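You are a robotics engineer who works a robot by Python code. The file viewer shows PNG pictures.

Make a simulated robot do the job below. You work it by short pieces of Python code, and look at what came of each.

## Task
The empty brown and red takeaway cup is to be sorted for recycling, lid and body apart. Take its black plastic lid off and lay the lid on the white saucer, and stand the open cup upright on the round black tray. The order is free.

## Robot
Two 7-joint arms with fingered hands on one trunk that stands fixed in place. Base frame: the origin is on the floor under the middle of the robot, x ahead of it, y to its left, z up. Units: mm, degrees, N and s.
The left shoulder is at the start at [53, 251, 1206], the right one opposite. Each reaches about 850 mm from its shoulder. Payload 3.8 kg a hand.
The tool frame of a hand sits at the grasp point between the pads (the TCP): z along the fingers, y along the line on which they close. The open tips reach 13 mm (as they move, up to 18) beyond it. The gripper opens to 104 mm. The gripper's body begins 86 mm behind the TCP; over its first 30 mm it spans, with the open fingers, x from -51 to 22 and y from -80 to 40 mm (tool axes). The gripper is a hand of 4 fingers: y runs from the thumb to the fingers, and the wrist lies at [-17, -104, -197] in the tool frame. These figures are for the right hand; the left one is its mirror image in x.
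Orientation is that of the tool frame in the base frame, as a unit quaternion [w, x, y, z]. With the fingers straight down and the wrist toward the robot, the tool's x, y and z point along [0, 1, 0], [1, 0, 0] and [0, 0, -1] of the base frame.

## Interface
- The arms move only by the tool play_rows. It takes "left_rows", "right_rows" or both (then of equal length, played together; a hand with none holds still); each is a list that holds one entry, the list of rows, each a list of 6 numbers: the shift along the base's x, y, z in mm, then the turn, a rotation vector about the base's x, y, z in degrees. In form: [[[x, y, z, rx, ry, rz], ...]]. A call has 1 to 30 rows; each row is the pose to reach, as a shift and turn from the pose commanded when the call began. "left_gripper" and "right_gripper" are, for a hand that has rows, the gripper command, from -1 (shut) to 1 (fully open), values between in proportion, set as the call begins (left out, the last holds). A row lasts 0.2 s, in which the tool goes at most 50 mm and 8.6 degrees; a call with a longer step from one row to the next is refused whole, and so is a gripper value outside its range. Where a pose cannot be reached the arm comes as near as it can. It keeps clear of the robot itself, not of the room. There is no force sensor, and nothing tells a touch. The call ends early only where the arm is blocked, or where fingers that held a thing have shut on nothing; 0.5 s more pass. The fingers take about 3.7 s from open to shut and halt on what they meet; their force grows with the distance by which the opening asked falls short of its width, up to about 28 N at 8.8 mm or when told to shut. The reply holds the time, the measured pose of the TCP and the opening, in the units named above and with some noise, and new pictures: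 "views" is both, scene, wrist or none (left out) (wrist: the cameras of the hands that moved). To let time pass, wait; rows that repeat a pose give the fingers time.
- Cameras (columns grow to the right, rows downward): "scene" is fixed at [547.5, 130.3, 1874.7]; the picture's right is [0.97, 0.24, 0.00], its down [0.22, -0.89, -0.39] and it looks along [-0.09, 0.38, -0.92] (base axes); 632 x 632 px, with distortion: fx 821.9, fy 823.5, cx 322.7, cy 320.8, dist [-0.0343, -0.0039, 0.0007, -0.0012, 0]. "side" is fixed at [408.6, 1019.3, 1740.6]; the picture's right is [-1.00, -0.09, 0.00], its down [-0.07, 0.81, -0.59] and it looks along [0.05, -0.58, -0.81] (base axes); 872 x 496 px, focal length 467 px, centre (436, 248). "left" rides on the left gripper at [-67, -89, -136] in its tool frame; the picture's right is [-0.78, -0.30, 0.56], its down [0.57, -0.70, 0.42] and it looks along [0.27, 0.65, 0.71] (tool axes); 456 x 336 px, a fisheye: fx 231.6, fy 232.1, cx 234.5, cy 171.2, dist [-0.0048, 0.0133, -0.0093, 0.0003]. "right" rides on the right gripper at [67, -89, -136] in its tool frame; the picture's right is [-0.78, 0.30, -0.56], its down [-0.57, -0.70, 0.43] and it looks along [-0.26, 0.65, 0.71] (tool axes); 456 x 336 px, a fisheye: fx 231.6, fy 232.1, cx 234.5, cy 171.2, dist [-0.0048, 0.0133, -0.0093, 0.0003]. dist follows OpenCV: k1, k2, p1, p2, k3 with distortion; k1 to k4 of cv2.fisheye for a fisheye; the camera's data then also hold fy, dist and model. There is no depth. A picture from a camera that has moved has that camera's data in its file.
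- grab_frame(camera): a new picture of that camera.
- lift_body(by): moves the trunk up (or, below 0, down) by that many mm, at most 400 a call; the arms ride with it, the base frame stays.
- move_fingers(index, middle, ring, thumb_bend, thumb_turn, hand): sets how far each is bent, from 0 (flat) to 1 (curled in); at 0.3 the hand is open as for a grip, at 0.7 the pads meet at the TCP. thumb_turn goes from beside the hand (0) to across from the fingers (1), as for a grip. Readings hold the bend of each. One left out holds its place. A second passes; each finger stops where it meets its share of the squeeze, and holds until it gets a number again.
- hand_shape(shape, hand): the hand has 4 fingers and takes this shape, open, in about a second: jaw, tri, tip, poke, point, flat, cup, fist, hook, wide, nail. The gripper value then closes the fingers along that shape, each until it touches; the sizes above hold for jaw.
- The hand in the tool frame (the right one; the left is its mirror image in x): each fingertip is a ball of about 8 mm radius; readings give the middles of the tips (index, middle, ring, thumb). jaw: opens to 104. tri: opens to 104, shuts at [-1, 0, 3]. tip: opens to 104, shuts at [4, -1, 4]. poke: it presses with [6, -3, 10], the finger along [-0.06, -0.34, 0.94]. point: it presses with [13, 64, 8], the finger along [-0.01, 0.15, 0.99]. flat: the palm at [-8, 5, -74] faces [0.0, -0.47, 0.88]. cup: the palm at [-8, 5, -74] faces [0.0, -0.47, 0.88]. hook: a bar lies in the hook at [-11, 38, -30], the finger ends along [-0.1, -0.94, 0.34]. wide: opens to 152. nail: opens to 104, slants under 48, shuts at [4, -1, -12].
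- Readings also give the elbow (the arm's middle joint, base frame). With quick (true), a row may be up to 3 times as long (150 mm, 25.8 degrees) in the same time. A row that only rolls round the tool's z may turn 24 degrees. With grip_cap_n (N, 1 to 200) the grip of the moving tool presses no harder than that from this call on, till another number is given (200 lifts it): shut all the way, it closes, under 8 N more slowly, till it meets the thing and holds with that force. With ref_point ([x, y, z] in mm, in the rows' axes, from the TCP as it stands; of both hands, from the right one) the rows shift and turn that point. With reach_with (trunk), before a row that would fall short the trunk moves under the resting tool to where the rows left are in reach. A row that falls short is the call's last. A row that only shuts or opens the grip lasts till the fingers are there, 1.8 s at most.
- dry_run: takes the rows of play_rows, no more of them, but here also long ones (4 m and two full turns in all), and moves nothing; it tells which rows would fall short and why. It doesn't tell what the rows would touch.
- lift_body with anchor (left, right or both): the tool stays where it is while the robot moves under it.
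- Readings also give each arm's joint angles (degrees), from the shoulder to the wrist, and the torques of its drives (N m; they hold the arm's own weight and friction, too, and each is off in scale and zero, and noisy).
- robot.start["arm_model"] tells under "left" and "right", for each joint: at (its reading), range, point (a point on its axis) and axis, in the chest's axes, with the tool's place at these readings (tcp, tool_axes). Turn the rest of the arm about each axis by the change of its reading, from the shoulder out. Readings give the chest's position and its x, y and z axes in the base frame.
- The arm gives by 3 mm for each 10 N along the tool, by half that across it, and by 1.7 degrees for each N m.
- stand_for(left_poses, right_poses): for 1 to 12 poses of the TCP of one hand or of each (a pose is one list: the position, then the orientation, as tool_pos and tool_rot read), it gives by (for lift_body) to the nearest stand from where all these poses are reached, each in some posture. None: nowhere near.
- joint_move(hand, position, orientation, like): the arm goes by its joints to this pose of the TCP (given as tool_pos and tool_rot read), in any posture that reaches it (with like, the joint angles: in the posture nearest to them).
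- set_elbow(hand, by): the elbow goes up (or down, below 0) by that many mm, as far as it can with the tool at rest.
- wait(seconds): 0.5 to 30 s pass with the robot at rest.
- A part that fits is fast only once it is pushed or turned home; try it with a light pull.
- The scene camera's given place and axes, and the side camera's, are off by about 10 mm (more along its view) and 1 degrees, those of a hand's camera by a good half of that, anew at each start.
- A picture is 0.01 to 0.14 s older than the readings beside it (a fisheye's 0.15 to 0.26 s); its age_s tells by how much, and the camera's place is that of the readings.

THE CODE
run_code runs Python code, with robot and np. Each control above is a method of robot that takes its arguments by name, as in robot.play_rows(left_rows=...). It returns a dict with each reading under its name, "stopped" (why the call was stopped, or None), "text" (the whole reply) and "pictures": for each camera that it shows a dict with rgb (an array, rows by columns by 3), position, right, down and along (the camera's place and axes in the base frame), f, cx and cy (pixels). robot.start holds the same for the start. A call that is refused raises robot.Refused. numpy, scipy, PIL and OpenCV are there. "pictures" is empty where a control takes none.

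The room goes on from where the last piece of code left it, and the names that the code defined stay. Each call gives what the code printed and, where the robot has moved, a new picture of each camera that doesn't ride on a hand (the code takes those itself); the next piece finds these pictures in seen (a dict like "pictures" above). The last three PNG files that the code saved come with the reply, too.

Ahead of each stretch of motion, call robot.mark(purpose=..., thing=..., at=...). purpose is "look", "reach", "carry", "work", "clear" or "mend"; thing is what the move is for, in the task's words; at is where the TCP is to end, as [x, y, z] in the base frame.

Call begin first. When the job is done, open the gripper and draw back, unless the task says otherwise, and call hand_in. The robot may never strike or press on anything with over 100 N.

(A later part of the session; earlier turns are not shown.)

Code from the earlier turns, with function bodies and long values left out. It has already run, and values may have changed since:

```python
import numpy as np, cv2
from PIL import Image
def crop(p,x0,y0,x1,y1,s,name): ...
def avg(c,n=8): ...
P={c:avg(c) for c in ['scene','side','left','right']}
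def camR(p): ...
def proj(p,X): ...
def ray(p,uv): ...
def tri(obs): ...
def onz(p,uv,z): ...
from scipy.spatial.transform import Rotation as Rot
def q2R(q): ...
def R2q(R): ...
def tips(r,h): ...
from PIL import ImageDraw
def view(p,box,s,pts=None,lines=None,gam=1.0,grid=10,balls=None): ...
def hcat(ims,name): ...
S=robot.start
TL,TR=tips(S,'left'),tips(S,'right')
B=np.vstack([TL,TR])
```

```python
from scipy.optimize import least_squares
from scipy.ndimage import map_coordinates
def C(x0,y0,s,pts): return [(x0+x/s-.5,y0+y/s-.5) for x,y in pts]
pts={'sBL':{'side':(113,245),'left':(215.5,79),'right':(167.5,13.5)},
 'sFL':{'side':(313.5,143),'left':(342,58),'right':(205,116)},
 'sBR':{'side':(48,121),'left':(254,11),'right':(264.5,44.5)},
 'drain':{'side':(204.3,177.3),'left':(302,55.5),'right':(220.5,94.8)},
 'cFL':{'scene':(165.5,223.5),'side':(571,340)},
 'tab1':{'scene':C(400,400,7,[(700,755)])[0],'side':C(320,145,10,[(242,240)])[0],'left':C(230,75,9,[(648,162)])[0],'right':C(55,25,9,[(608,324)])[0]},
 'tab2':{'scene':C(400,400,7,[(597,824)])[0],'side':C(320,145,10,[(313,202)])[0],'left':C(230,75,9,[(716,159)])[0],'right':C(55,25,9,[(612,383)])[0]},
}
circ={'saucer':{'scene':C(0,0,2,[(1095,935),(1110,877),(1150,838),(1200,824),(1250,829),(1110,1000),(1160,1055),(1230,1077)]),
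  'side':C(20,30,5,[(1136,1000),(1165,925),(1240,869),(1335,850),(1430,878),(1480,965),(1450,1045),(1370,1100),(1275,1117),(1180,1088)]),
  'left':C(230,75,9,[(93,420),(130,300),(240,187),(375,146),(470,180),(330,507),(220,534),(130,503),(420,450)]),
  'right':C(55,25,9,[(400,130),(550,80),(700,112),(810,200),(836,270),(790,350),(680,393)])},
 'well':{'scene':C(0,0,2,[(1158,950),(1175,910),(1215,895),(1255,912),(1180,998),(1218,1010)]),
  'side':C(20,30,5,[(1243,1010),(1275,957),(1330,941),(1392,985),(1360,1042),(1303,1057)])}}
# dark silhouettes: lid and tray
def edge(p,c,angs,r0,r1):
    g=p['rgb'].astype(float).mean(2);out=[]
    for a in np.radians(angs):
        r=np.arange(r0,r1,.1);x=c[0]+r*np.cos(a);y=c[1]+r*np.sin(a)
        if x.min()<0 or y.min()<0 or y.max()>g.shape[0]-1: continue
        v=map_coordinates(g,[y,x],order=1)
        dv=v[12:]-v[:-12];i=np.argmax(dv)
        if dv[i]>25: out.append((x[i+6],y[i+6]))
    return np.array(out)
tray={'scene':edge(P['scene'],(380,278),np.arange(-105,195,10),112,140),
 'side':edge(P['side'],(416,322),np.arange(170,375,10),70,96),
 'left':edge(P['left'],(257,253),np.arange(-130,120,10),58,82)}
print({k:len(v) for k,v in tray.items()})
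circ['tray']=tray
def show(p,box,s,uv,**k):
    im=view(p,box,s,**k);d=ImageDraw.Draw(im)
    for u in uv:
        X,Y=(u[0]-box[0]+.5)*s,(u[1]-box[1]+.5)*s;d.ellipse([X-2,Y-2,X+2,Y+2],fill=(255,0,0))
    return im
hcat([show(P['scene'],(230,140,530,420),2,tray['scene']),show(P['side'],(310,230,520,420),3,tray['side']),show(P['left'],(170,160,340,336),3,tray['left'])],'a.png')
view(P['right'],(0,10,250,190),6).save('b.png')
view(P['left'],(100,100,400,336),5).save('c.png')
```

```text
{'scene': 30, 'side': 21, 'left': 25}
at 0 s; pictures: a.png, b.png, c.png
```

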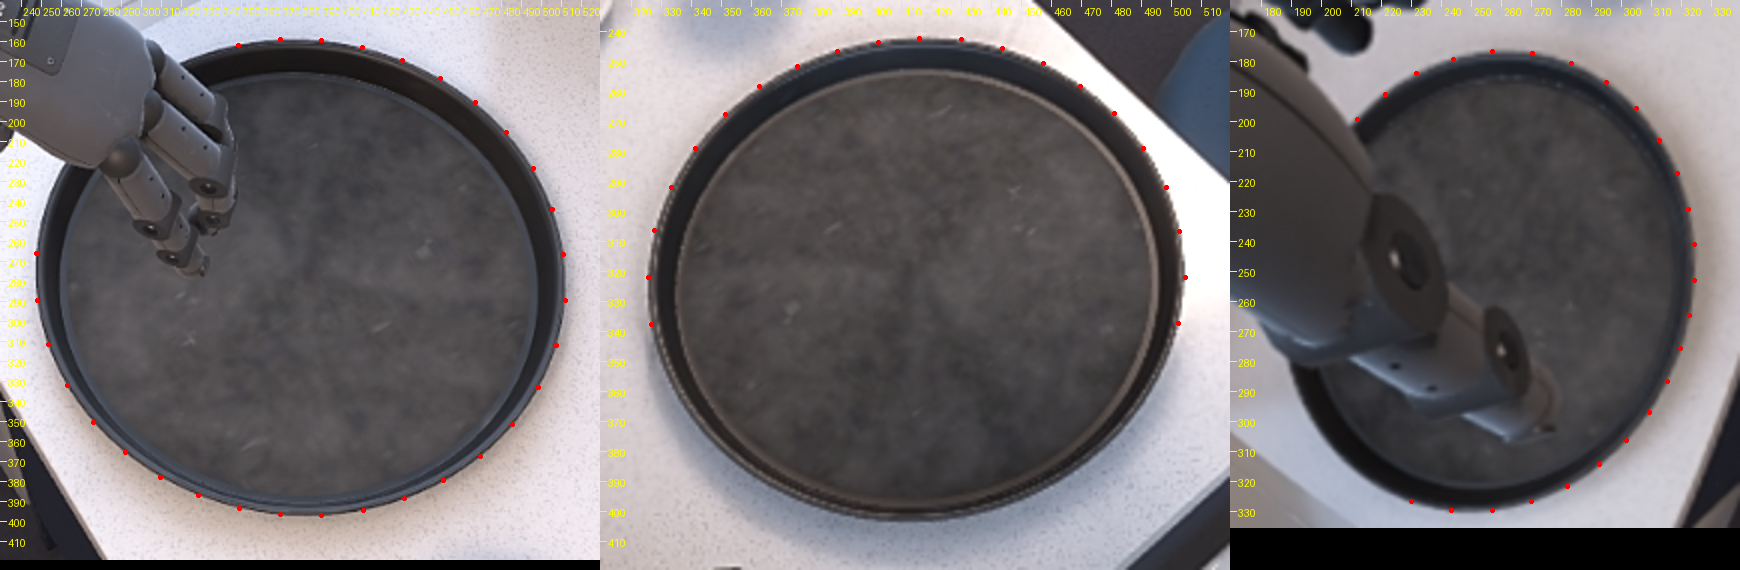

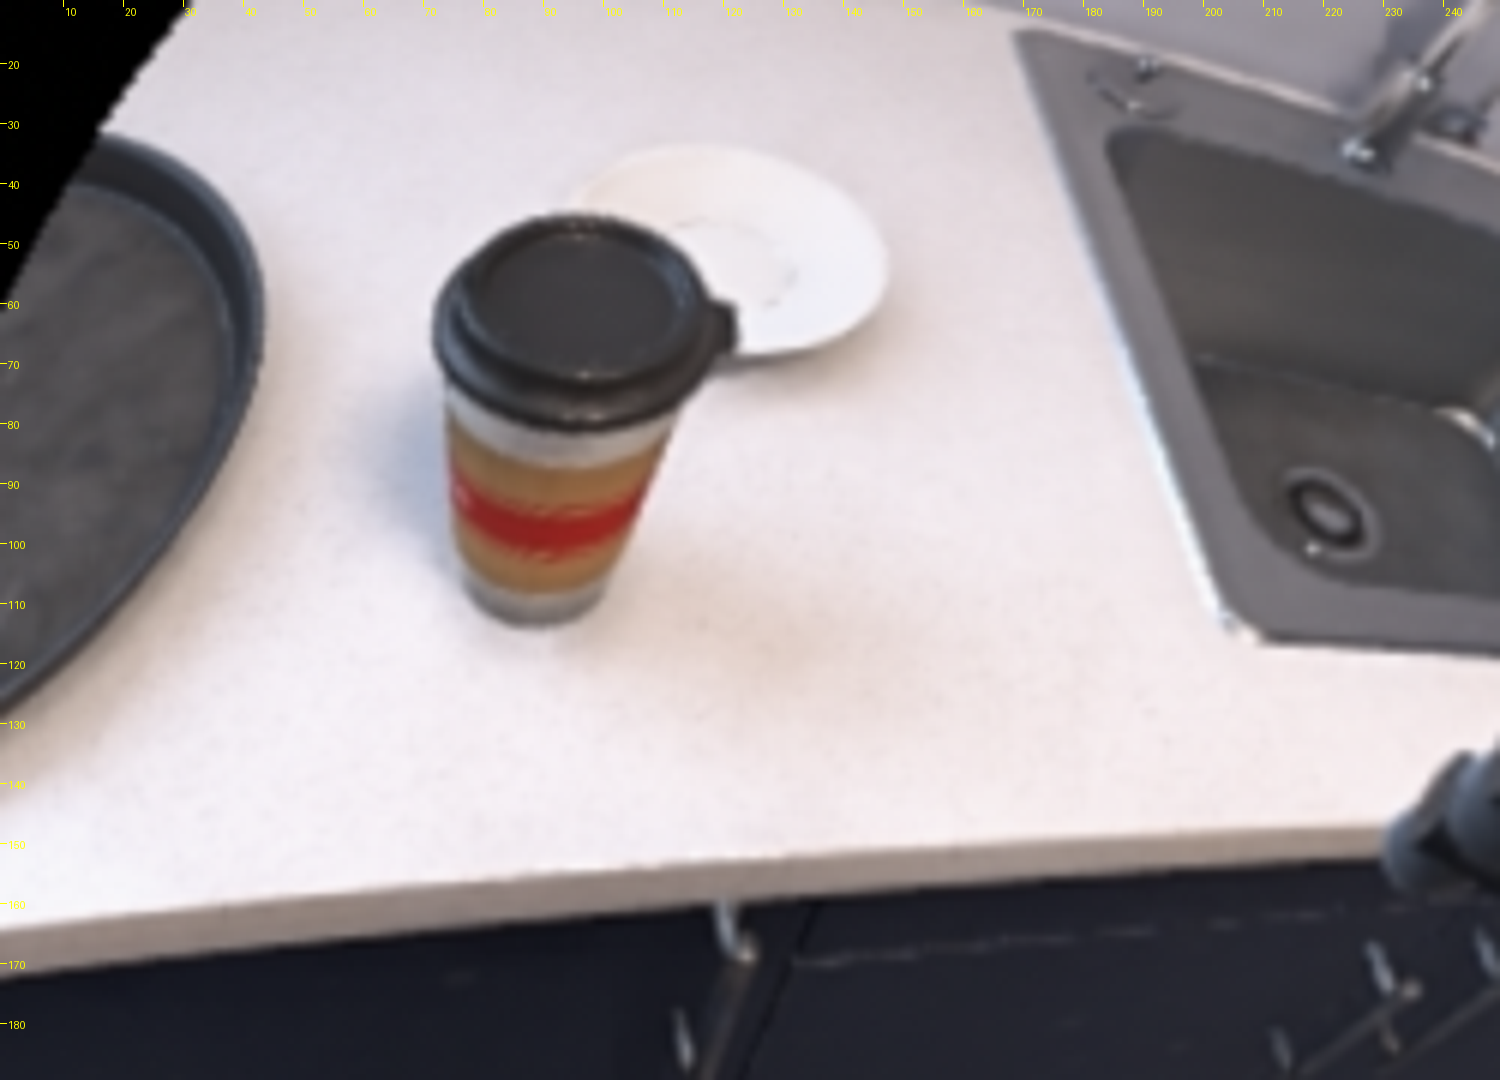

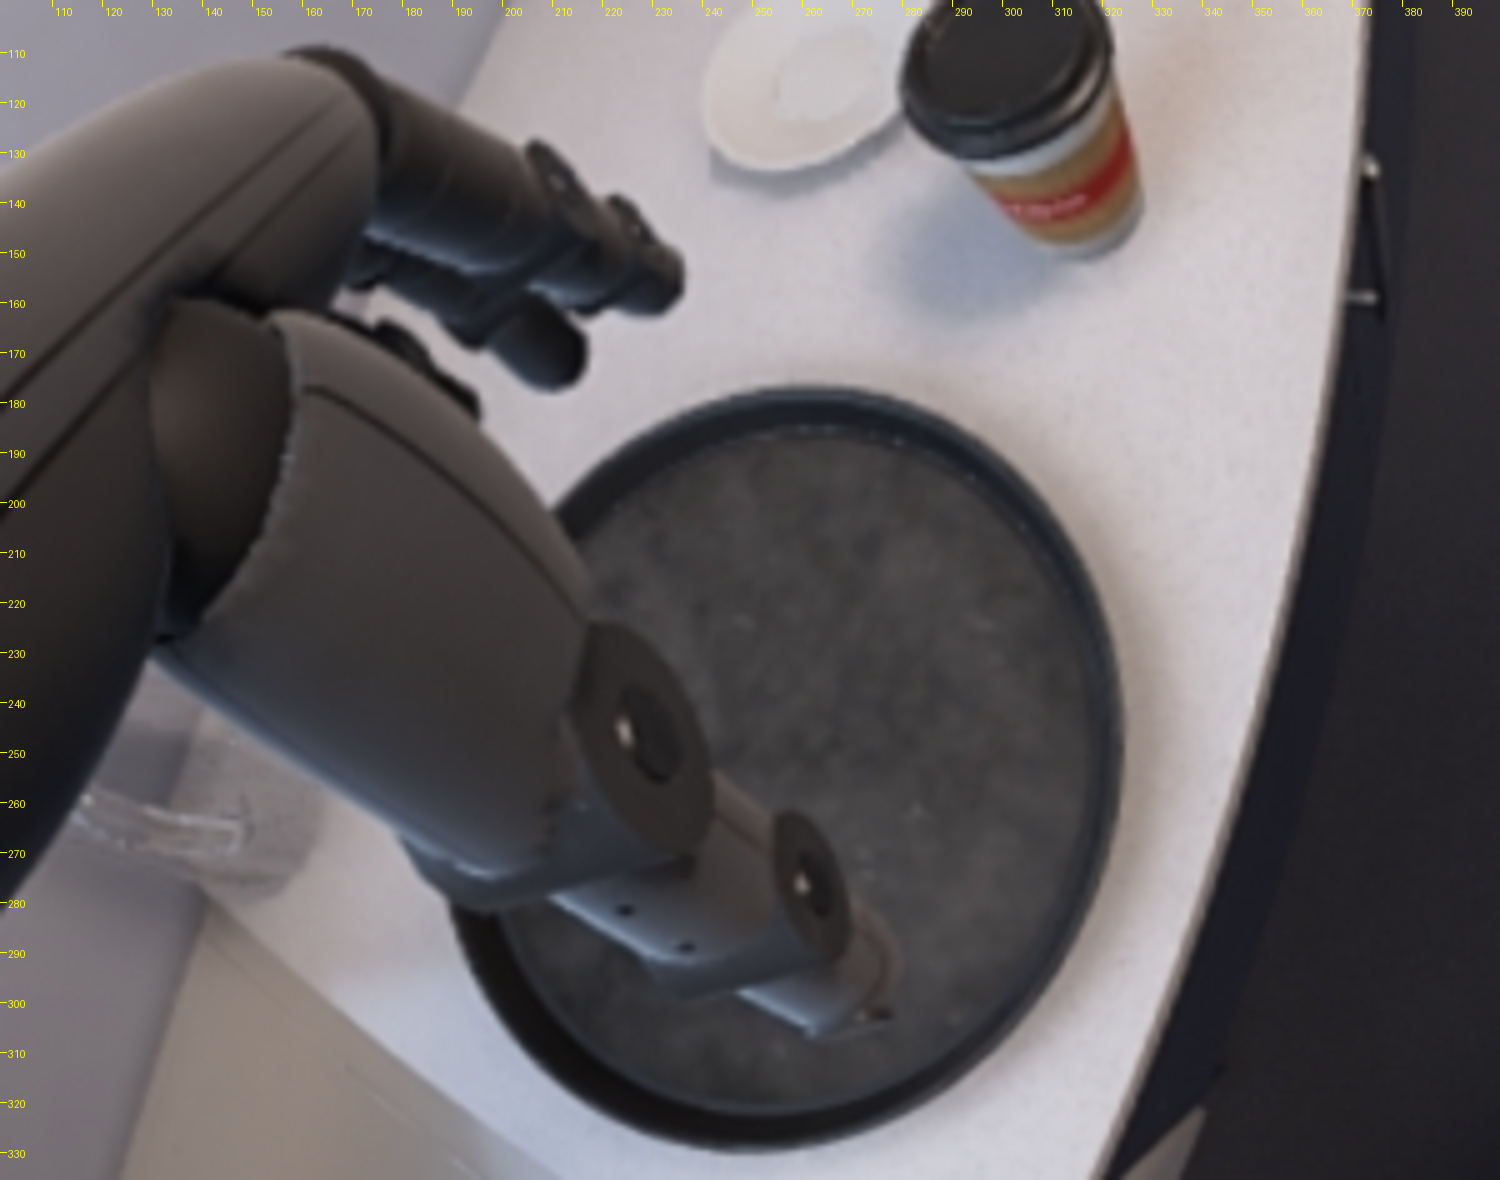

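```python
circ['tray']['right']=C(0,10,6,[(110,133),(190,168),(245,230),(264,310),(245,410),(190,520),(110,615),(10,708)])
# lid: lower rim circle (near side), top ring outer edge (far side), recess
circ['lidlow']={'scene':C(400,400,7,[(152,510),(178,630),(260,735),(400,806),(480,814),(540,803),(720,660),(751,540)]),
 'side':C(320,145,10,[(197,375),(215,440),(290,508),(400,529),(520,497),(600,430),(630,350)]),
 'left':C(230,75,9,[(452,410),(490,475),(580,514),(680,502),(770,445),(825,365),(836,310)]),
 'right':C(55,25,9,[(157,395),(200,455),(290,502),(390,516),(490,492),(555,440)])}
circ['lidtop']={'scene':C(400,400,7,[(213,490),(270,335),(440,247),(620,300),(708,500),(650,665),(470,747),(290,680)]),
 'side':C(320,145,10,[(400,188),(460,191),(400,465),(240,350),(585,315)]),
 'left':C(230,75,9,[(520,230),(580,188),(600,457),(720,420)]),
 'right':C(55,25,9,[(270,202),(370,182),(470,207),(380,445),(240,405)])}
circ['base']={'side':C(320,145,10,[(375,752),(420,782),(480,790),(545,770),(590,725)]),
 'left':C(230,75,9,[(730,685),(790,692),(850,668),(887,615)]),
 'right':C(55,25,9,[(205,755),(250,795),(310,807),(370,793),(410,760)])}
circ['trayfloor']={'scene':C(230,140,2,[(61,295),(95,400),(190,478),(310,498),(430,465),(510,385),(536,290),(500,170),(410,95),(300,74)]),
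  'side':C(310,230,3,[(676-600,290),(740-600,145),(920-600,70),(1090-600,135),(1157-600,280),(1100-600,425),(915-600,504),(740-600,440)])}
lines={'right':C(0,10,6,[(5,930),(400,885),(800,856),(1100,838),(1380,823)]),
 'left':C(100,100,5,[(1365,10),(1341,300),(1288,600),(1197,900),(1090,1170)])+C(200,0,7,[(1187,10),(1208,300),(1213,600)]),
 'side':C(20,30,5,[(1095,0),(1350,232),(1598,466)])+[(571,340)]+C(310,230,3,[(1030-600,0),(1228-600,180)]),
 'scene':[(165.5,223.5)]+C(170,190,7,[(290,770)])+C(0,0,2,[(822,1262)])}
known=[('scene',TL[0],(325,269.5),2.5),('scene',TL[3],(201,230),2.5),('side',TL[2],(437,169.5),1.2),('side',TL[3],(514.3,159.5),1.2),('side',TR[0],(428,51),1.5),('side',TR[3],(483.7,50),1.5),
 ('left',TL[0],(228.5,155.5),2),('left',TL[1],(209,169.5),2),('right',TR[0],(238.5,152),2),('right',TR[1],(257.5,166),2)]
cams=['scene','side','left','right']
def corr(p,d):
    q=dict(p);R=Rot.from_rotvec(np.radians(d[3:])).as_matrix()
    q['position']=p['position']+d[:3]
    for k in ['right','down','along']:q[k]=R@p[k]
    return q
pn=list(pts);cn=list(circ)
c0={'saucer':[812,407,925,75],'well':[812,407,915,35],'tray':[520,600,930,175],'lidlow':[632,347,1025,45],'lidtop':[632,347,1040,37],'base':[632,347,910,28],'trayfloor':[520,600,913,165]}
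x0=np.r_[np.zeros(24),np.concatenate([tri([(P[c],uv) for c,uv in pts[n].items()])[0] for n in pn]),np.concatenate([c0[n] for n in cn]),[910,0.75,560]]
def unpack(x):
    Q={c:corr(P[c],x[6*i:6*i+6]) for i,c in enumerate(cams)}
    X=dict(zip(pn,x[24:24+3*len(pn)].reshape(-1,3)));o=24+3*len(pn)
    K=dict(zip(cn,x[o:o+4*len(cn)].reshape(-1,4)))
    return Q,X,K,x[-3:]
def res(x):
    Q,X,K,L=unpack(x);r=[]
    for i,c in enumerate(cams):
        s=1 if i<2 else .55
        r+=list(x[6*i:6*i+3]/(8*s))+list(x[6*i+3:6*i+6]/(.7*s))
    for n in pn:
        for c,uv in pts[n].items(): r+=list((proj(Q[c],X[n])[0]-uv)/.8)
    for n in cn:
        for c,uv in circ[n].items():
            W=onz(Q[c],uv,K[n][2]);d=W[:,:2]-K[n][:2];rr=np.linalg.norm(d,axis=1)
            dist=np.linalg.norm(W-Q[c]['position'],axis=1)
            r+=list((rr-K[n][3])/dist*Q[c]['f']*.8/(.4 if n=='tray' else .7))
    for c,uv in lines.items():
        W=onz(Q[c],uv,L[0]);dist=np.linalg.norm(W-Q[c]['position'],axis=1)
        r+=list((W[:,0]*np.cos(L[1])+W[:,1]*np.sin(L[1])-L[2])/dist*Q[c]['f']/.6)
    for c,W,uv,s in known:r+=list((proj(Q[c],W)[0]-uv)/s)
    for n in ['sBL','sFL','sBR']:r.append((X[n][2]-L[0]-1.5)/1.5)
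    r.append((X['cFL'][2]-L[0])/.5);r.append((K['base'][2]-L[0])/.5);r.append(X['tab1'][2]-X['tab2'][2])
    for a,b in [('lidlow','lidtop'),('lidlow','base'),('saucer','well'),('tray','trayfloor')]:r+=list((K[a][:2]-K[b][:2])/.3)
    return np.array(r)
sol=least_squares(res,x0,loss='soft_l1',f_scale=2,x_scale='jac')
Q,X,K,L=unpack(sol.x)
np.set_printoptions(precision=1,suppress=True,linewidth=150)
print(sol.cost,len(sol.fun));print(sol.x[:24].reshape(4,6).round(2).tolist());print(X);print(K);print(L,np.degrees(L[1]))
sd=np.sqrt(np.diag(np.linalg.inv(sol.jac.T@sol.jac)));print(unpack(sd)[2],sd[-3])
def ring(k):
    t=np.linspace(0,2*np.pi,60);return np.c_[k[0]+k[3]*np.cos(t),k[1]+k[3]*np.sin(t),np.full(60,k[2])]
Ls=[ring(k) for k in K.values()]
hcat([view(Q['scene'],(410,420,520,530),8,lines=Ls,gam=.6),view(Q['side'],(325,150,400,235),10,lines=Ls,gam=.6)],'a.png')
hcat([view(Q['left'],(265,80,340,165),10,lines=Ls,gam=.6),view(Q['right'],(60,35,135,120),10,lines=Ls,gam=.6)],'b.png')
```

```text
64.8740131835905 336
[[-0.1, 2.73, 1.83, 0.12, 0.7, 0.23], [3.61, -3.95, -7.28, 0.47, -0.03, 0.6], [4.05, 2.91, -2.33, 0.19, 0.62, 0.43], [-3.07, -5.28, 2.64, 0.06, 0.18, -0.29]]
{'sBL': array([1169.2,  492.7,  910.8]), 'sFL': array([815.7, 132.1, 910.8]), 'sBR': array([1546.2,  116.9,  910.7]), 'drain': array([1182.1,  124.2,  737.8]), 'cFL': array([194.4, 621. , 909.6]), 'tab1': array([ 676.9,  326. , 1022.8]), 'tab2': array([ 664. ,  312.9, 1022.7])}
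{'saucer': array([811.7, 417.8, 928.7,  74.8]), 'well': array([811.7, 417.8, 914.4,  34.2]), 'tray': array([492.8, 607.7, 932.9, 169.6]), 'lidlow': array([ 634.9,  354.3, 1019.2,   45. ]), 'lidtop': array([ 634.8,  354.3, 1031.7,   38. ]), 'base': array([634.9, 354.2, 909.7,  27.5]), 'trayfloor': array([492.6, 607.8, 916.6, 154.6])}
[909.7   0.8 576.6] 45.07913556692518
{'saucer': array([2.5, 1.6, 2.4, 0.5]), 'well': array([2.5, 1.6, 2.6, 0.5]), 'tray': array([1.4, 1.6, 2.2, 0.9]), 'lidlow': array([1.6, 1.1, 1.9, 0.4]), 'lidtop': array([1.6, 1.1, 1.8, 0.4]), 'base': array([1.6, 1.1, 2.4, 0.8]), 'trayfloor': array([1.4, 1.6, 2.5, 0.9])} 2.3715037918309068
at 0 s; pictures: a.png, b.png
```

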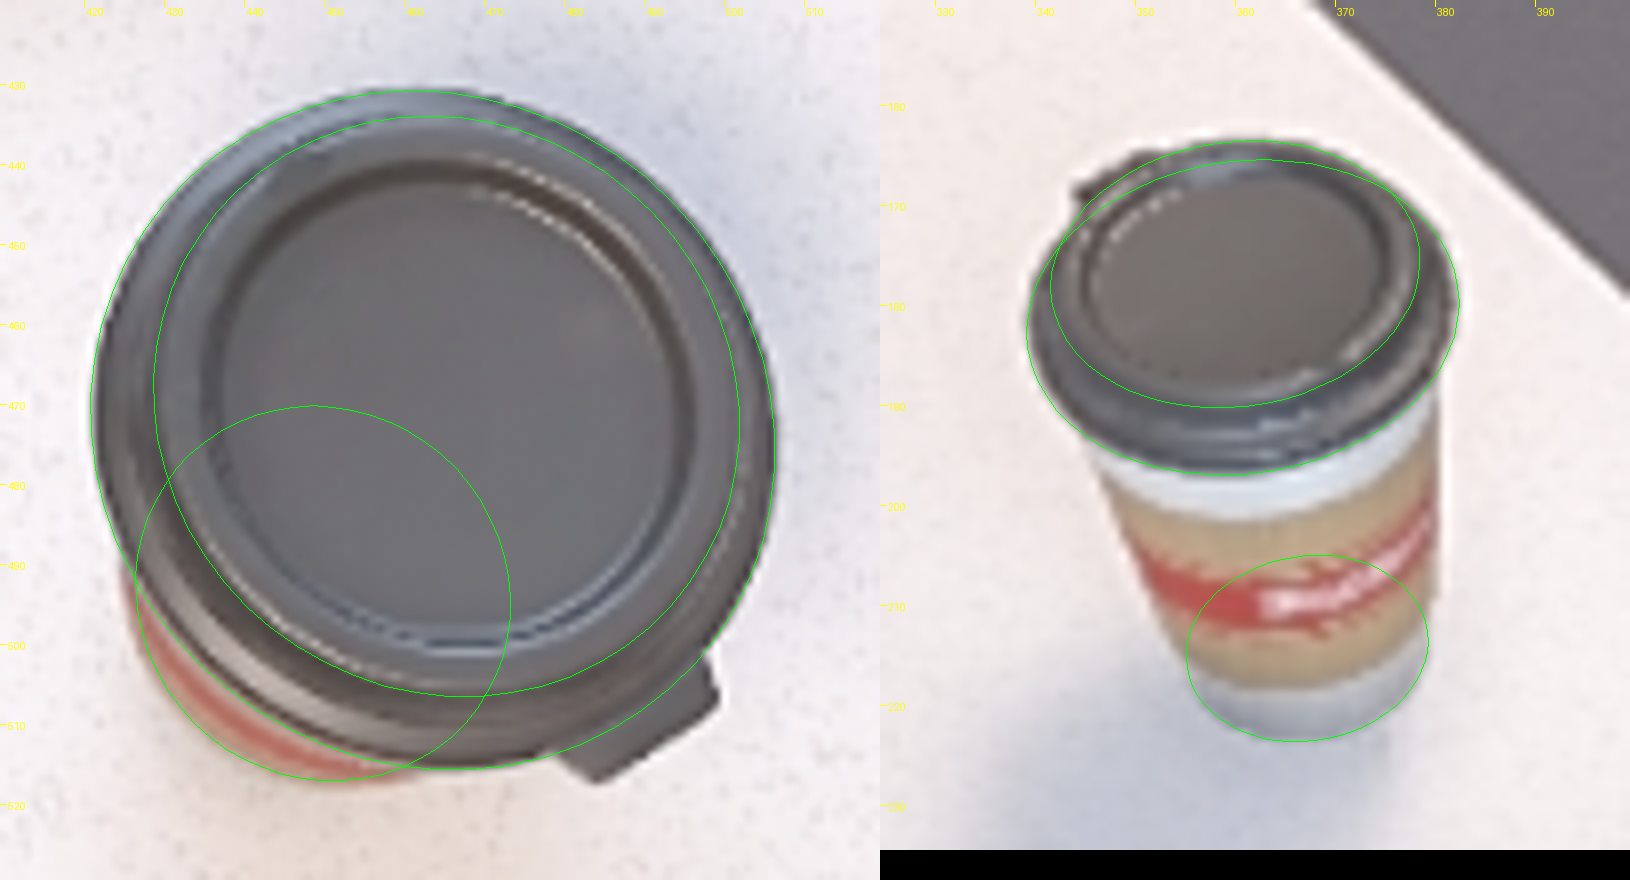

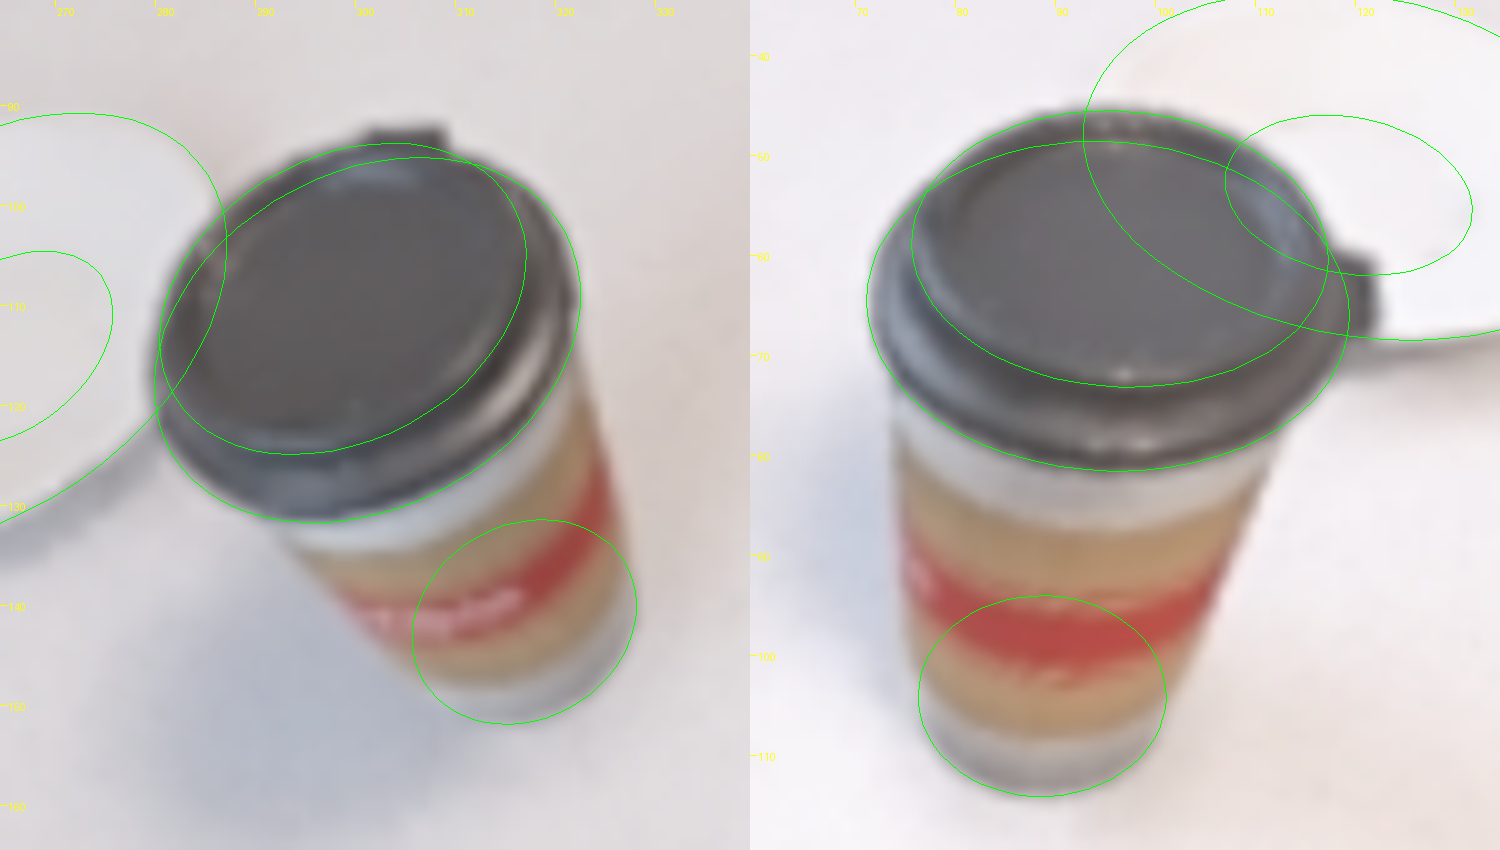

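```python
def Rz(a): return Rot.from_euler('z',a,degrees=True).as_matrix()
def Rv(v): return Rot.from_rotvec(np.radians(v)).as_matrix()
Rdown=np.array([[0,1,0],[1,0,0],[0,0,-1.]]).T
def top(yaw,lean=0): return Rz(yaw)@Rv([0,-lean,0])@Rdown
def side(h,phi,pitch=0):
    x=np.array([0,0,1.]) if h=='right' else np.array([0,0,-1.]);z=np.array([1.,0,0])
    return Rz(phi)@Rv([0,pitch,0])@np.c_[x,np.cross(z,x),z]
def pose(p,R): return [float(v) for v in list(p)+R2q(R)]
def sf(**k):
    try:
        r=robot.stand_for(**k);return r['text']
    except robot.Refused as e: return 'REF '+str(e)
for phi in [60,74,85]:
  for pit in [0,15]:
    print('R cup side',phi,pit,sf(right_poses=[pose([635,354,975],side('right',phi,pit))]))
print('R lid top',sf(right_poses=[pose([635,354,1024],top(46))]))
print('R saucer top',sf(right_poses=[pose([812,418,932],top(41))]))
print('R tray',sf(right_poses=[pose([455,530,980],side('right',90,10))]))
print('L lid top',sf(left_poses=[pose([635,354,1024],top(0))]))
print('L saucer top',sf(left_poses=[pose([812,418,932],top(15))]))
print('L cup side',sf(left_poses=[pose([635,354,975],side('left',-20,15))]))
```

```text
R cup side 60 0 by: None
R cup side 60 15 by: None
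R cup side 74 0 by: -300.0
R cup side 74 15 by: -300.0
R cup side 85 0 by: -300.0
R cup side 85 15 by: -300.0
R lid top by: None
R saucer top by: None
R tray by: None
L lid top by: 0.0
L saucer top by: None
L cup side by: 0.0
at 0 s; pictures: scene, side
```

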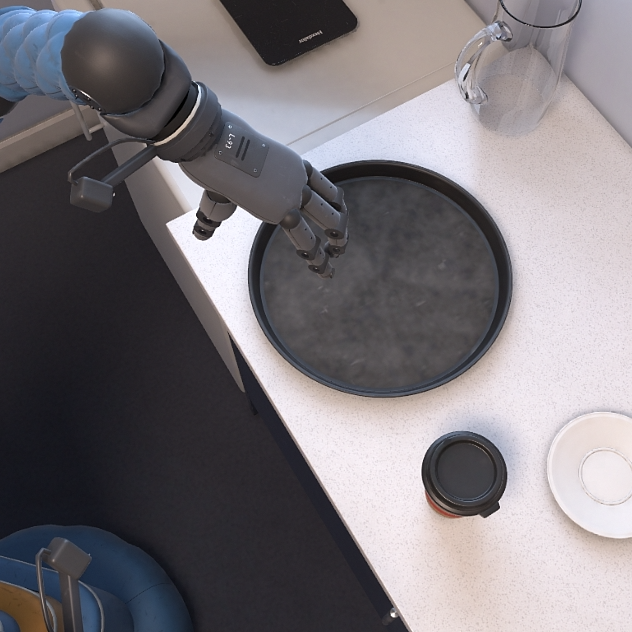

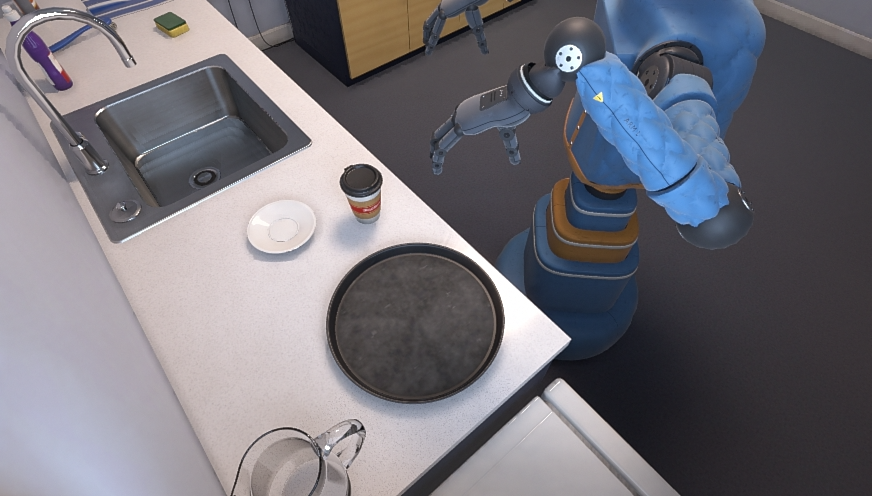

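```python
for lean in [0,5,10,15,20,25,30,40,50]:
    print('L saucer lean',lean,[sf(left_poses=[pose([812-d,418-d*.2,932],top(y,lean))]) for y,d in [(15,0),(15,15),(0,0),(30,0)]])
for pit in [0,15,30,45,60]:
    print('L saucer side',pit,[sf(left_poses=[pose([812,418,932],side('left',ph,pit))]) for ph in [-25,-10,10]])
for pit in [0,10,20,30]:
    print('R cup',pit,[sf(right_poses=[pose([635-d*.69,354-d*.72,975],side('right',74,pit))]) for d in [0,10,20,30,40,50,60,80]])
```

```text
L saucer lean 0 ['by: None', 'by: None', 'by: None', 'by: None']
L saucer lean 5 ['by: -300.0', 'by: -300.0', 'by: None', 'by: -300.0']
L saucer lean 10 ['by: -300.0', 'by: -300.0', 'by: -300.0', 'by: -300.0']
L saucer lean 15 ['by: -300.0', 'by: -300.0', 'by: -300.0', 'by: -300.0']
L saucer lean 20 ['by: -300.0', 'by: -300.0', 'by: -300.0', 'by: -300.0']
L saucer lean 25 ['by: -300.0', 'by: -300.0', 'by: -300.0', 'by: -300.0']
L saucer lean 30 ['by: -300.0', 'by: -300.0', 'by: -300.0', 'by: -300.0']
L saucer lean 40 ['by: -300.0', 'by: -200.0', 'by: -300.0', 'by: -300.0']
L saucer lean 50 ['by: -200.0', 'by: -200.0', 'by: -300.0', 'by: -200.0']
L saucer side 0 ['by: -200.0', 'by: -200.0', 'by: -300.0']
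L saucer side 15 ['by: -200.0', 'by: -200.0', 'by: -300.0']
L saucer side 30 ['by: -300.0', 'by: -300.0', 'by: -300.0']
L saucer side 45 ['by: -300.0', 'by: -300.0', 'by: -300.0']
L saucer side 60 ['by: -300.0', 'by: -300.0', 'by: -300.0']
R cup 0 ['by: -300.0', 'by: -300.0', 'by: -300.0', 'by: -300.0', 'by: -300.0', 'by: -300.0', 'by: -300.0', 'by: -200.0']
R cup 10 ['by: -300.0', 'by: -300.0', 'by: -300.0', 'by: -300.0', 'by: -300.0', 'by: -300.0', 'by: -300.0', 'by: -200.0']
R cup 20 ['by: None', 'by: -300.0', 'by: -300.0', 'by: -300.0', 'by: -300.0', 'by: -300.0', 'by: -300.0', 'by: -200.0']
R cup 30 ['by: None', 'by: None', 'by: -300.0', 'by: -300.0', 'by: -300.0', 'by: -300.0', 'by: -300.0', 'by: -200.0']
at 0 s; pictures: scene, side
```

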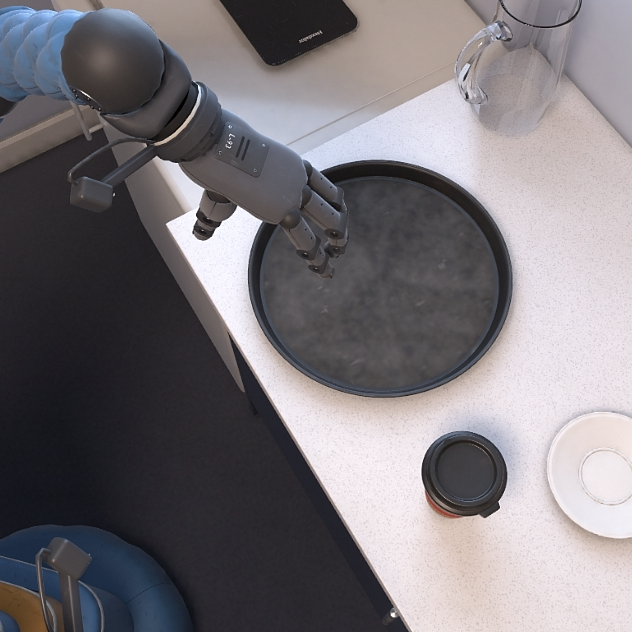

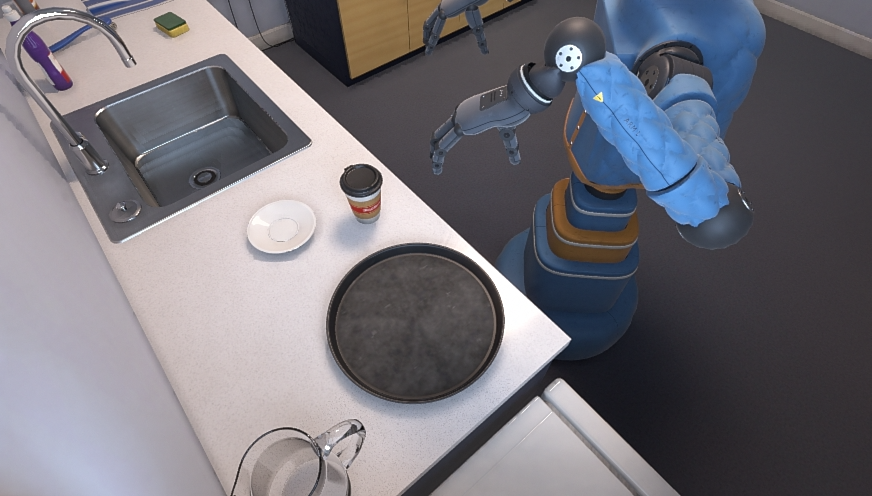

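```python
import time
WL=np.array([17,-104,-197.]);WR=np.array([-17,-104,-197.])
def byw(w,R):
    t=sf(left_poses=[pose(w-R@WL,R)]);v=t.split()[-1];return None if v=='None' else float(v)
t0=time.time()
for z in [700,800,900,1000,1100,1200]:
    R=top(0,45)
    print(z,[(x,byw(np.array([x,251,z]),R)) for x in range(600,800,15)])
print(time.time()-t0)
```

```text
700 [(600, -300.0), (615, -300.0), (630, -300.0), (645, -300.0), (660, -300.0), (675, -300.0), (690, -300.0), (705, -300.0), (720, -300.0), (735, None), (750, None), (765, None), (780, None), (795, None)]
800 [(600, -300.0), (615, -300.0), (630, -300.0), (645, -300.0), (660, -300.0), (675, -300.0), (690, -300.0), (705, -300.0), (720, -300.0), (735, -300.0), (750, -300.0), (765, None), (780, None), (795, None)]
900 [(600, -200.0), (615, -300.0), (630, -300.0), (645, -300.0), (660, -300.0), (675, -300.0), (690, -300.0), (705, -300.0), (720, -300.0), (735, -300.0), (750, -300.0), (765, None), (780, None), (795, None)]
1000 [(600, -200.0), (615, -200.0), (630, -300.0), (645, -300.0), (660, -300.0), (675, -300.0), (690, -300.0), (705, -300.0), (720, -300.0), (735, -300.0), (750, -300.0), (765, None), (780, None), (795, None)]
1100 [(600, -200.0), (615, -300.0), (630, -300.0), (645, -300.0), (660, -300.0), (675, -300.0), (690, -300.0), (705, -300.0), (720, -300.0), (735, None), (750, None), (765, None), (780, None), (795, None)]
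1200 [(600, -200.0), (615, -200.0), (630, -200.0), (645, -200.0), (660, -200.0), (675, -200.0), (690, None), (705, None), (720, None), (735, None), (750, None), (765, None), (780, None), (795, None)]
4.955733776092529
at 0 s; pictures: scene, side
```

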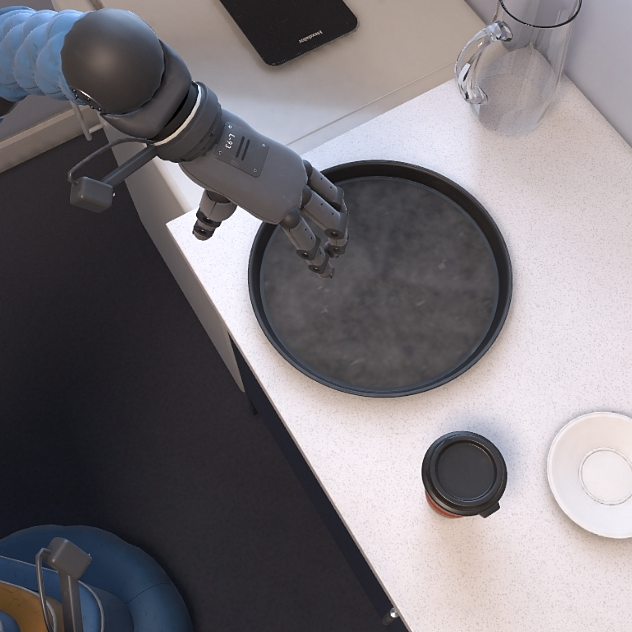

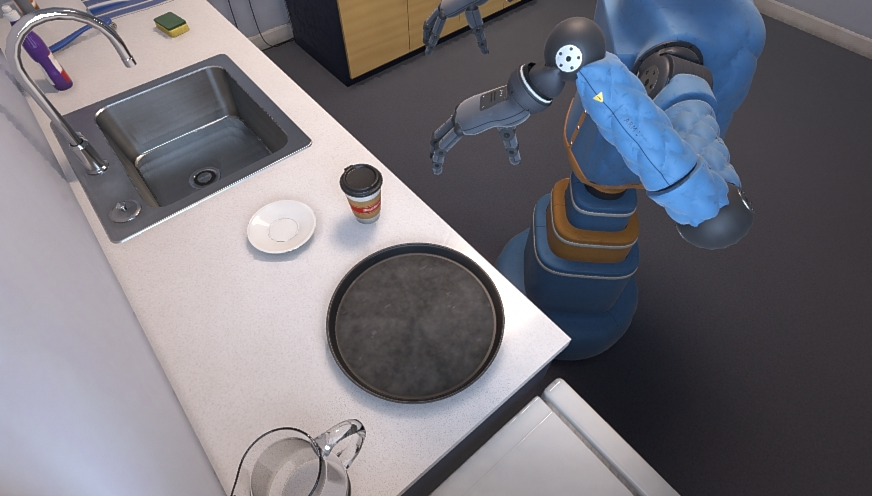

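```python
out=[]
c=np.array([100,251,1000.])
for el in range(-40,62,4):
    d=np.array([np.cos(np.radians(el)),0,np.sin(np.radians(el))]);R=top(0,53+el)
    lo,hi=550,1100;b=None
    for i in range(10):
        m=(lo+hi)/2;v=byw(c+m*d,R)
        if v is None:hi=m
        else:lo=m;b=v
    out.append((b,*(c+lo*d)))
out=np.array(out,float);print(out)
for b in np.unique(out[:,0]):
    W=out[out[:,0]==b][:,[1,3]]
    if len(W)>=4:
        s=least_squares(lambda x:np.linalg.norm(W-x[:2],axis=1)-x[2],[100,1206+b,615]);print(b,s.x,s.fun)
AM=S['arm_model']
def fk(h,q):
    m=AM[h];R=np.eye(3);t=np.zeros(3);P_=[]
    for i in range(7):
        p=np.array(m['point'][i]);a=np.array(m['axis'][i]);a=a/np.linalg.norm(a)
        P_.append(R@p+t);Ri=Rv(a*(q[i]-m['at'][i]));t=t+R@(p-Ri@p);R=R@Ri
    return R@np.array(m['tcp'])+t,R@np.array(m['tool_axes']).T,np.array(P_)
for q4 in [2,5,10,20,30]:
    q=list(AM['left']['at']);q[3]=q4;_,_,J=fk('left',q);print(q4,np.linalg.norm(J[5]-J[1]))
print('pitcher',onz(Q['scene'],(510,105),910))
```

```text
[[-300.   641.1  251.   546. ]
 [-300.   668.8  251.   586.7]
 [-300.   693.1  251.   629.4]
 [-300.   713.7  251.   673.7]
 [-300.   730.5  251.   719.3]
 [-300.   743.   251.   766. ]
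 [-300.   752.1  251.   813. ]
 [-300.   757.2  251.   860.3]
 [-300.   758.5  251.   907.5]
 [-300.   756.4  251.   954.1]
 [-300.   749.9  251.  1000. ]
 [-300.   740.8  251.  1044.8]
 [-300.   728.2  251.  1088.3]
 [-300.   712.1  251.  1130.1]
 [-300.   693.2  251.  1170.1]
 [-200.   674.9  251.  1209.2]
 [-200.   658.9  251.  1248.8]
 [-100.   643.5  251.  1289. ]
 [   0.   630.2  251.  1331.3]
 [ 100.   620.6  251.  1378.2]
 [ 200.   614.7  251.  1431.9]
 [ 300.   611.5  251.  1494. ]
 [ 300.   608.9  251.  1565.2]
 [ 300.   597.7  251.  1637. ]
 [ 300.   577.3  251.  1707.6]
 [ 300.   547.9  251.  1775.9]]
-300.0 [166.8 900.1 591.8] [ 0.  -0.  -0.   0.1  0.2 -0.2 -0.1 -0.  -0.1  0.2 -0.2  0.2  0.2 -0.  -0.2]
300.0 [  19.2 1508.5  592.5] [ 0.  -0.1  0.1 -0.  -0. ]
2 620.9444792447983
5 621.9971910127355
10 622.8056687157616
20 620.8722526505419
30 614.2210991899658
pitcher [[617.2 925.1 910. ]]
at 0 s; pictures: scene, side
```

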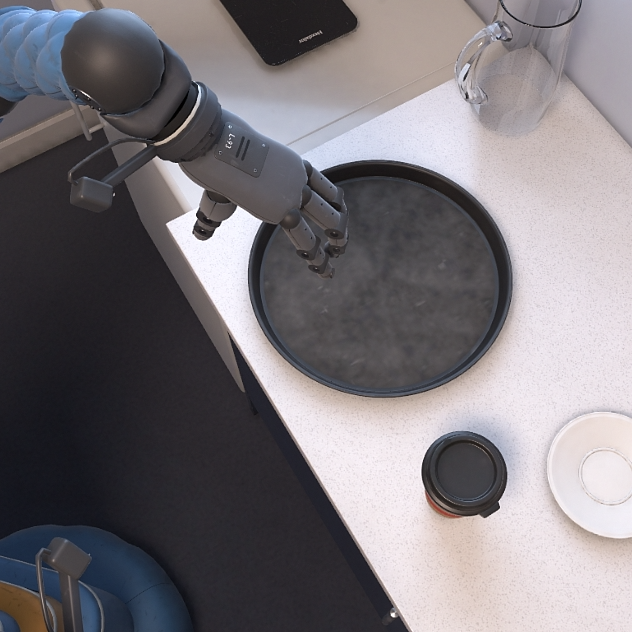

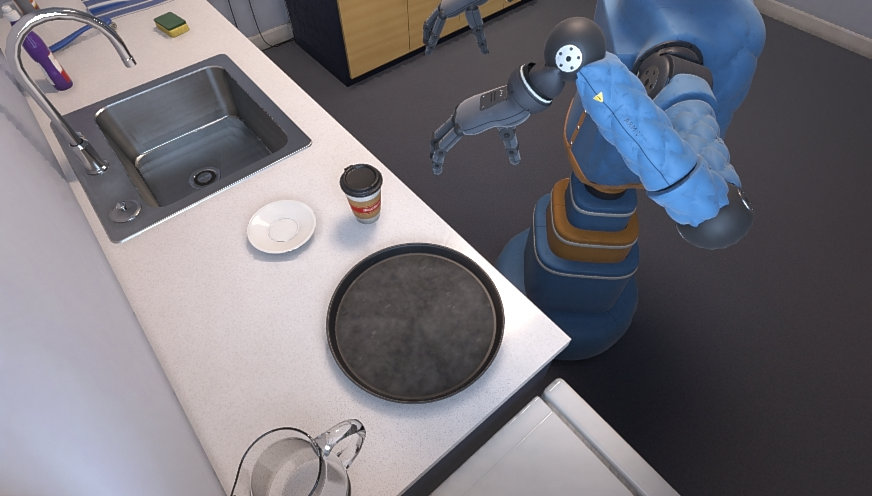

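```python
CUP=np.array([634.9,354.3]);SAU=np.array([811.7,417.8]);TRAY=np.array([492.7,607.7]);ZT=909.7
robot.mark(purpose='reach',thing='takeaway cup',at=[635,354,975])
r=robot.lift_body(by=-130);print(r['text'])
if r['stopped'] is None and r['left_tool_pos'][2]>1060:
    r=robot.lift_body(by=-170,anchor='both');print(r['text'])
```

```text
time: 2.1
left_tool_pos: [401.0, 466.9, 1088.8]
left_tool_rot: [0.001, 0.707, 0.707, -0.002]
left_grip_width: 103.6
left_shape: jaw
left_bend: [0.3, 0.3, 0.3, 0.3, 0.98]
left_fingertips: [[-11.9, 58.5, 2.6], [11.0, 60.1, 3.8], [34.8, 60.3, 0.0], [-0.3, -60.2, 0.5]]
left_joint angles: [36.7, 80.3, 27.6, 117.7, 88.7, -108.4, 24.2]
left_joint torques: [5.85, 10.45, 4.2, -0.51, -0.58, 0.78, 0.16]
left_elbow: [131.7, 572.5, 1049.7]
right_tool_pos: [459.0, 86.7, 1036.2]
right_tool_rot: [0.0, 0.707, 0.707, -0.001]
right_grip_width: 103.7
right_shape: jaw
right_bend: [0.3, 0.3, 0.3, 0.3, 0.98]
right_fingertips: [[11.6, 59.2, 3.4], [-11.0, 59.1, 3.9], [-35.3, 59.8, 0.2], [0.4, -59.8, 1.3]]
right_joint angles: [126.8, 1.5, -84.2, 101.3, -100.3, 97.5, -81.5]
right_joint torques: [12.42, 1.54, 3.31, -2.04, -0.89, -0.05, -0.05]
right_elbow: [380.9, -228.1, 1216.7]
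trunk travel left (down, up): [-228.0, 528.0]
chest position: [77.1, 2.5, 1078.4]
chest axes: [[0.9805, -0.0003, -0.1965], [0.0, 1.0, -0.0018], [0.1965, 0.0017, 0.9805]]
time: 5.3
left_tool_pos: [402.1, 466.9, 1087.4]
left_tool_rot: [0.001, 0.707, 0.707, -0.002]
left_grip_width: 103.6
left_shape: jaw
left_bend: [0.3, 0.3, 0.3, 0.3, 0.98]
left_fingertips: [[-11.9, 58.5, 2.6], [11.0, 60.1, 3.8], [34.8, 60.3, 0.0], [-0.3, -60.2, 0.5]]
left_joint angles: [45.3, 112.3, 37.6, 93.9, 114.1, -108.1, 18.1]
left_joint torques: [2.03, 9.88, 3.4, -1.04, -0.44, 0.81, 0.2]
left_elbow: [137.7, 542.5, 1038.3]
right_tool_pos: [458.3, 87.3, 1035.2]
right_tool_rot: [-0.001, 0.707, 0.707, -0.002]
right_grip_width: 103.7
right_shape: jaw
right_bend: [0.3, 0.3, 0.3, 0.3, 0.98]
right_fingertips: [[11.6, 59.2, 3.4], [-11.0, 59.1, 3.9], [-35.3, 59.8, 0.2], [0.4, -59.8, 1.3]]
right_joint angles: [154.3, -3.6, -65.8, 85.4, -87.9, 114.2, -89.8]
right_joint torques: [9.58, 4.4, 1.64, -2.5, -0.85, -0.19, 0.01]
right_elbow: [400.1, -207.5, 1118.7]
trunk travel left (down, up): [-58.0, 698.0]
chest position: [152.7, 1.1, 906.7]
chest axes: [[0.9168, -0.0007, -0.3994], [0.0, 1.0, -0.0018], [0.3994, 0.0016, 0.9168]]
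at 5 s; pictures: scene, side
```

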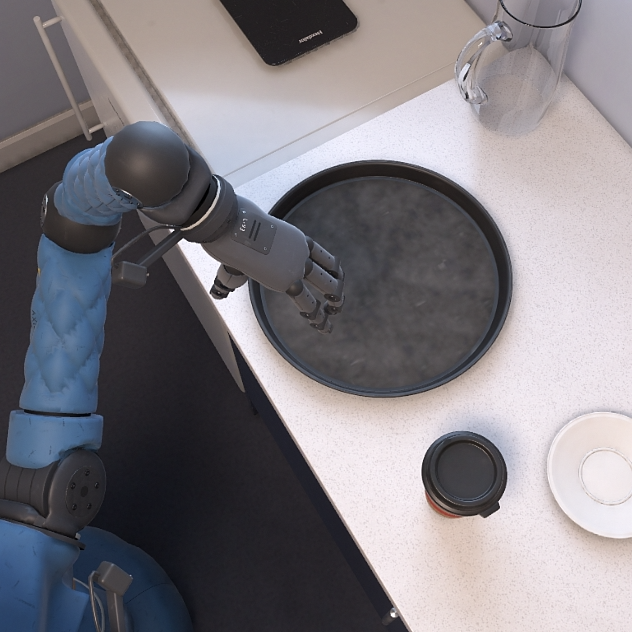

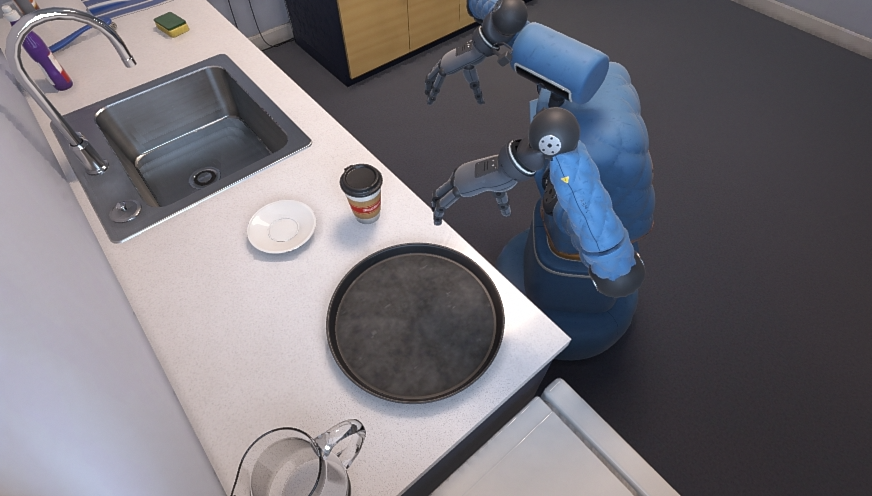

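```python
def state(n=6):
    rs=[robot.grab_frame(camera='left') for i in range(n)]
    return rs
r1=robot.grab_frame(camera='left');print(r1.keys())
last=r
cmd={h:(np.array(r[h+'_tool_pos'],float),q2R(r[h+'_tool_rot'])) for h in ['left','right']}
def torows(h,poses):
    p0,R0=cmd[h]
    return [[[float(v) for v in np.r_[np.array(p)-p0,np.degrees(Rot.from_matrix(R@R0.T).as_rotvec())]] for p,R in poses]]
def dry(**k):
    try: return robot.dry_run(**{h+'_rows':torows(h,v) for h,v in k.items()})['text']
    except robot.Refused as e: return 'REF '+str(e)
for phi in [75,85,95]:
    R=side('right',phi,10);g=np.r_[CUP,975]
    print(phi,dry(right=[(g-100*R[:,2],R),(g,R),(g+15*R[:,2],R)]))
for lean in [0,2,5]:
    print(lean,dry(left=[(np.r_[CUP,1070],top(0,lean)),(np.r_[CUP,1024],top(0,lean)),(np.r_[CUP,1060],top(0,lean+10)),(np.r_[SAU-[40,15],1010],top(10,lean+8)),(np.r_[SAU,960],top(15,lean+3)),(np.r_[SAU,932],top(15,lean)),(np.r_[CUP,1060],top(0,lean)),(np.r_[TRAY,1070],top(35,lean)),(np.r_[TRAY,1015],top(35,lean))]))
P2={c:avg(c) for c in cams}
# hand camera corrections in tool frame
HC={}
for h in ['left','right']:
    R0=camR(P[h]);HC[h]=(R0@(Q[h]['position']-P[h]['position']),camR(Q[h])@R0.T)
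def fix(c,p):
    q=dict(p)
    if c in HC:
        R=camR(p);q['position']=p['position']+R.T@HC[c][0];Rn=HC[c][1]@R
        q['right'],q['down'],q['along']=Rn
    else:
        for k in ['position','right','down','along']:q[k]=Q[c][k]
    return q
Q2={c:fix(c,P2[c]) for c in cams}
def around(p,X,w,h=None):
    u=proj(p,X)[0];h=h or w;H,W=p['rgb'].shape[:2]
    x0=int(np.clip(u[0]-w,0,W-2*w));y0=int(np.clip(u[1]-h,0,H-2*h));return (x0,y0,x0+2*w,y0+2*h)
hcat([view(Q2[c],around(Q2[c],np.r_[CUP,985],55),8,lines=Ls,gam=.6) for c in ['left','right']],'a.png')
hcat([view(Q2[c],around(Q2[c],np.r_[CUP,985],55),8,gam=.6) for c in ['left','right']],'b.png')
```

```text
dict_keys(['stopped', 'text', 'taken', 'pictures'])
75 right hand would fall short: row 3 (row 3: joint 2 at its end (1 is at the shoulder); short by 4.0 mm and 0.0 degrees; no clear posture reaches the last pose from here; it does with the tool turned by [1.0, 2.0, 15.0] degrees about the base axes; with reach_with the robot looks for a place from which the rows are in reach)
right fingertips at the last pose, as now bent (base frame): [[697.0, 355.0, 985.0], [697.0, 352.0, 962.0], [695.0, 344.0, 939.0], [581.0, 383.0, 973.0]]
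85 every row is in reach
right fingertips at the last pose, as now bent (base frame): [[695.0, 366.0, 985.0], [696.0, 363.0, 962.0], [695.0, 355.0, 939.0], [576.0, 373.0, 973.0]]
95 every row is in reach
right fingertips at the last pose, as now bent (base frame): [[692.0, 376.0, 985.0], [693.0, 373.0, 962.0], [694.0, 365.0, 939.0], [573.0, 362.0, 973.0]]
0 every row is in reach
left fingertips at the last pose, as now bent (base frame): [[547.0, 631.0, 1012.0], [534.0, 650.0, 1012.0], [521.0, 670.0, 1016.0], [442.0, 572.0, 1014.0]]
2 every row is in reach
left fingertips at the last pose, as now bent (base frame): [[547.0, 631.0, 1015.0], [535.0, 650.0, 1014.0], [521.0, 670.0, 1018.0], [443.0, 572.0, 1012.0]]
5 every row is in reach
left fingertips at the last pose, as now bent (base frame): [[547.0, 631.0, 1018.0], [535.0, 650.0, 1017.0], [520.0, 669.0, 1021.0], [443.0, 572.0, 1009.0]]
at 5 s; pictures: scene, side, a.png, b.png
```

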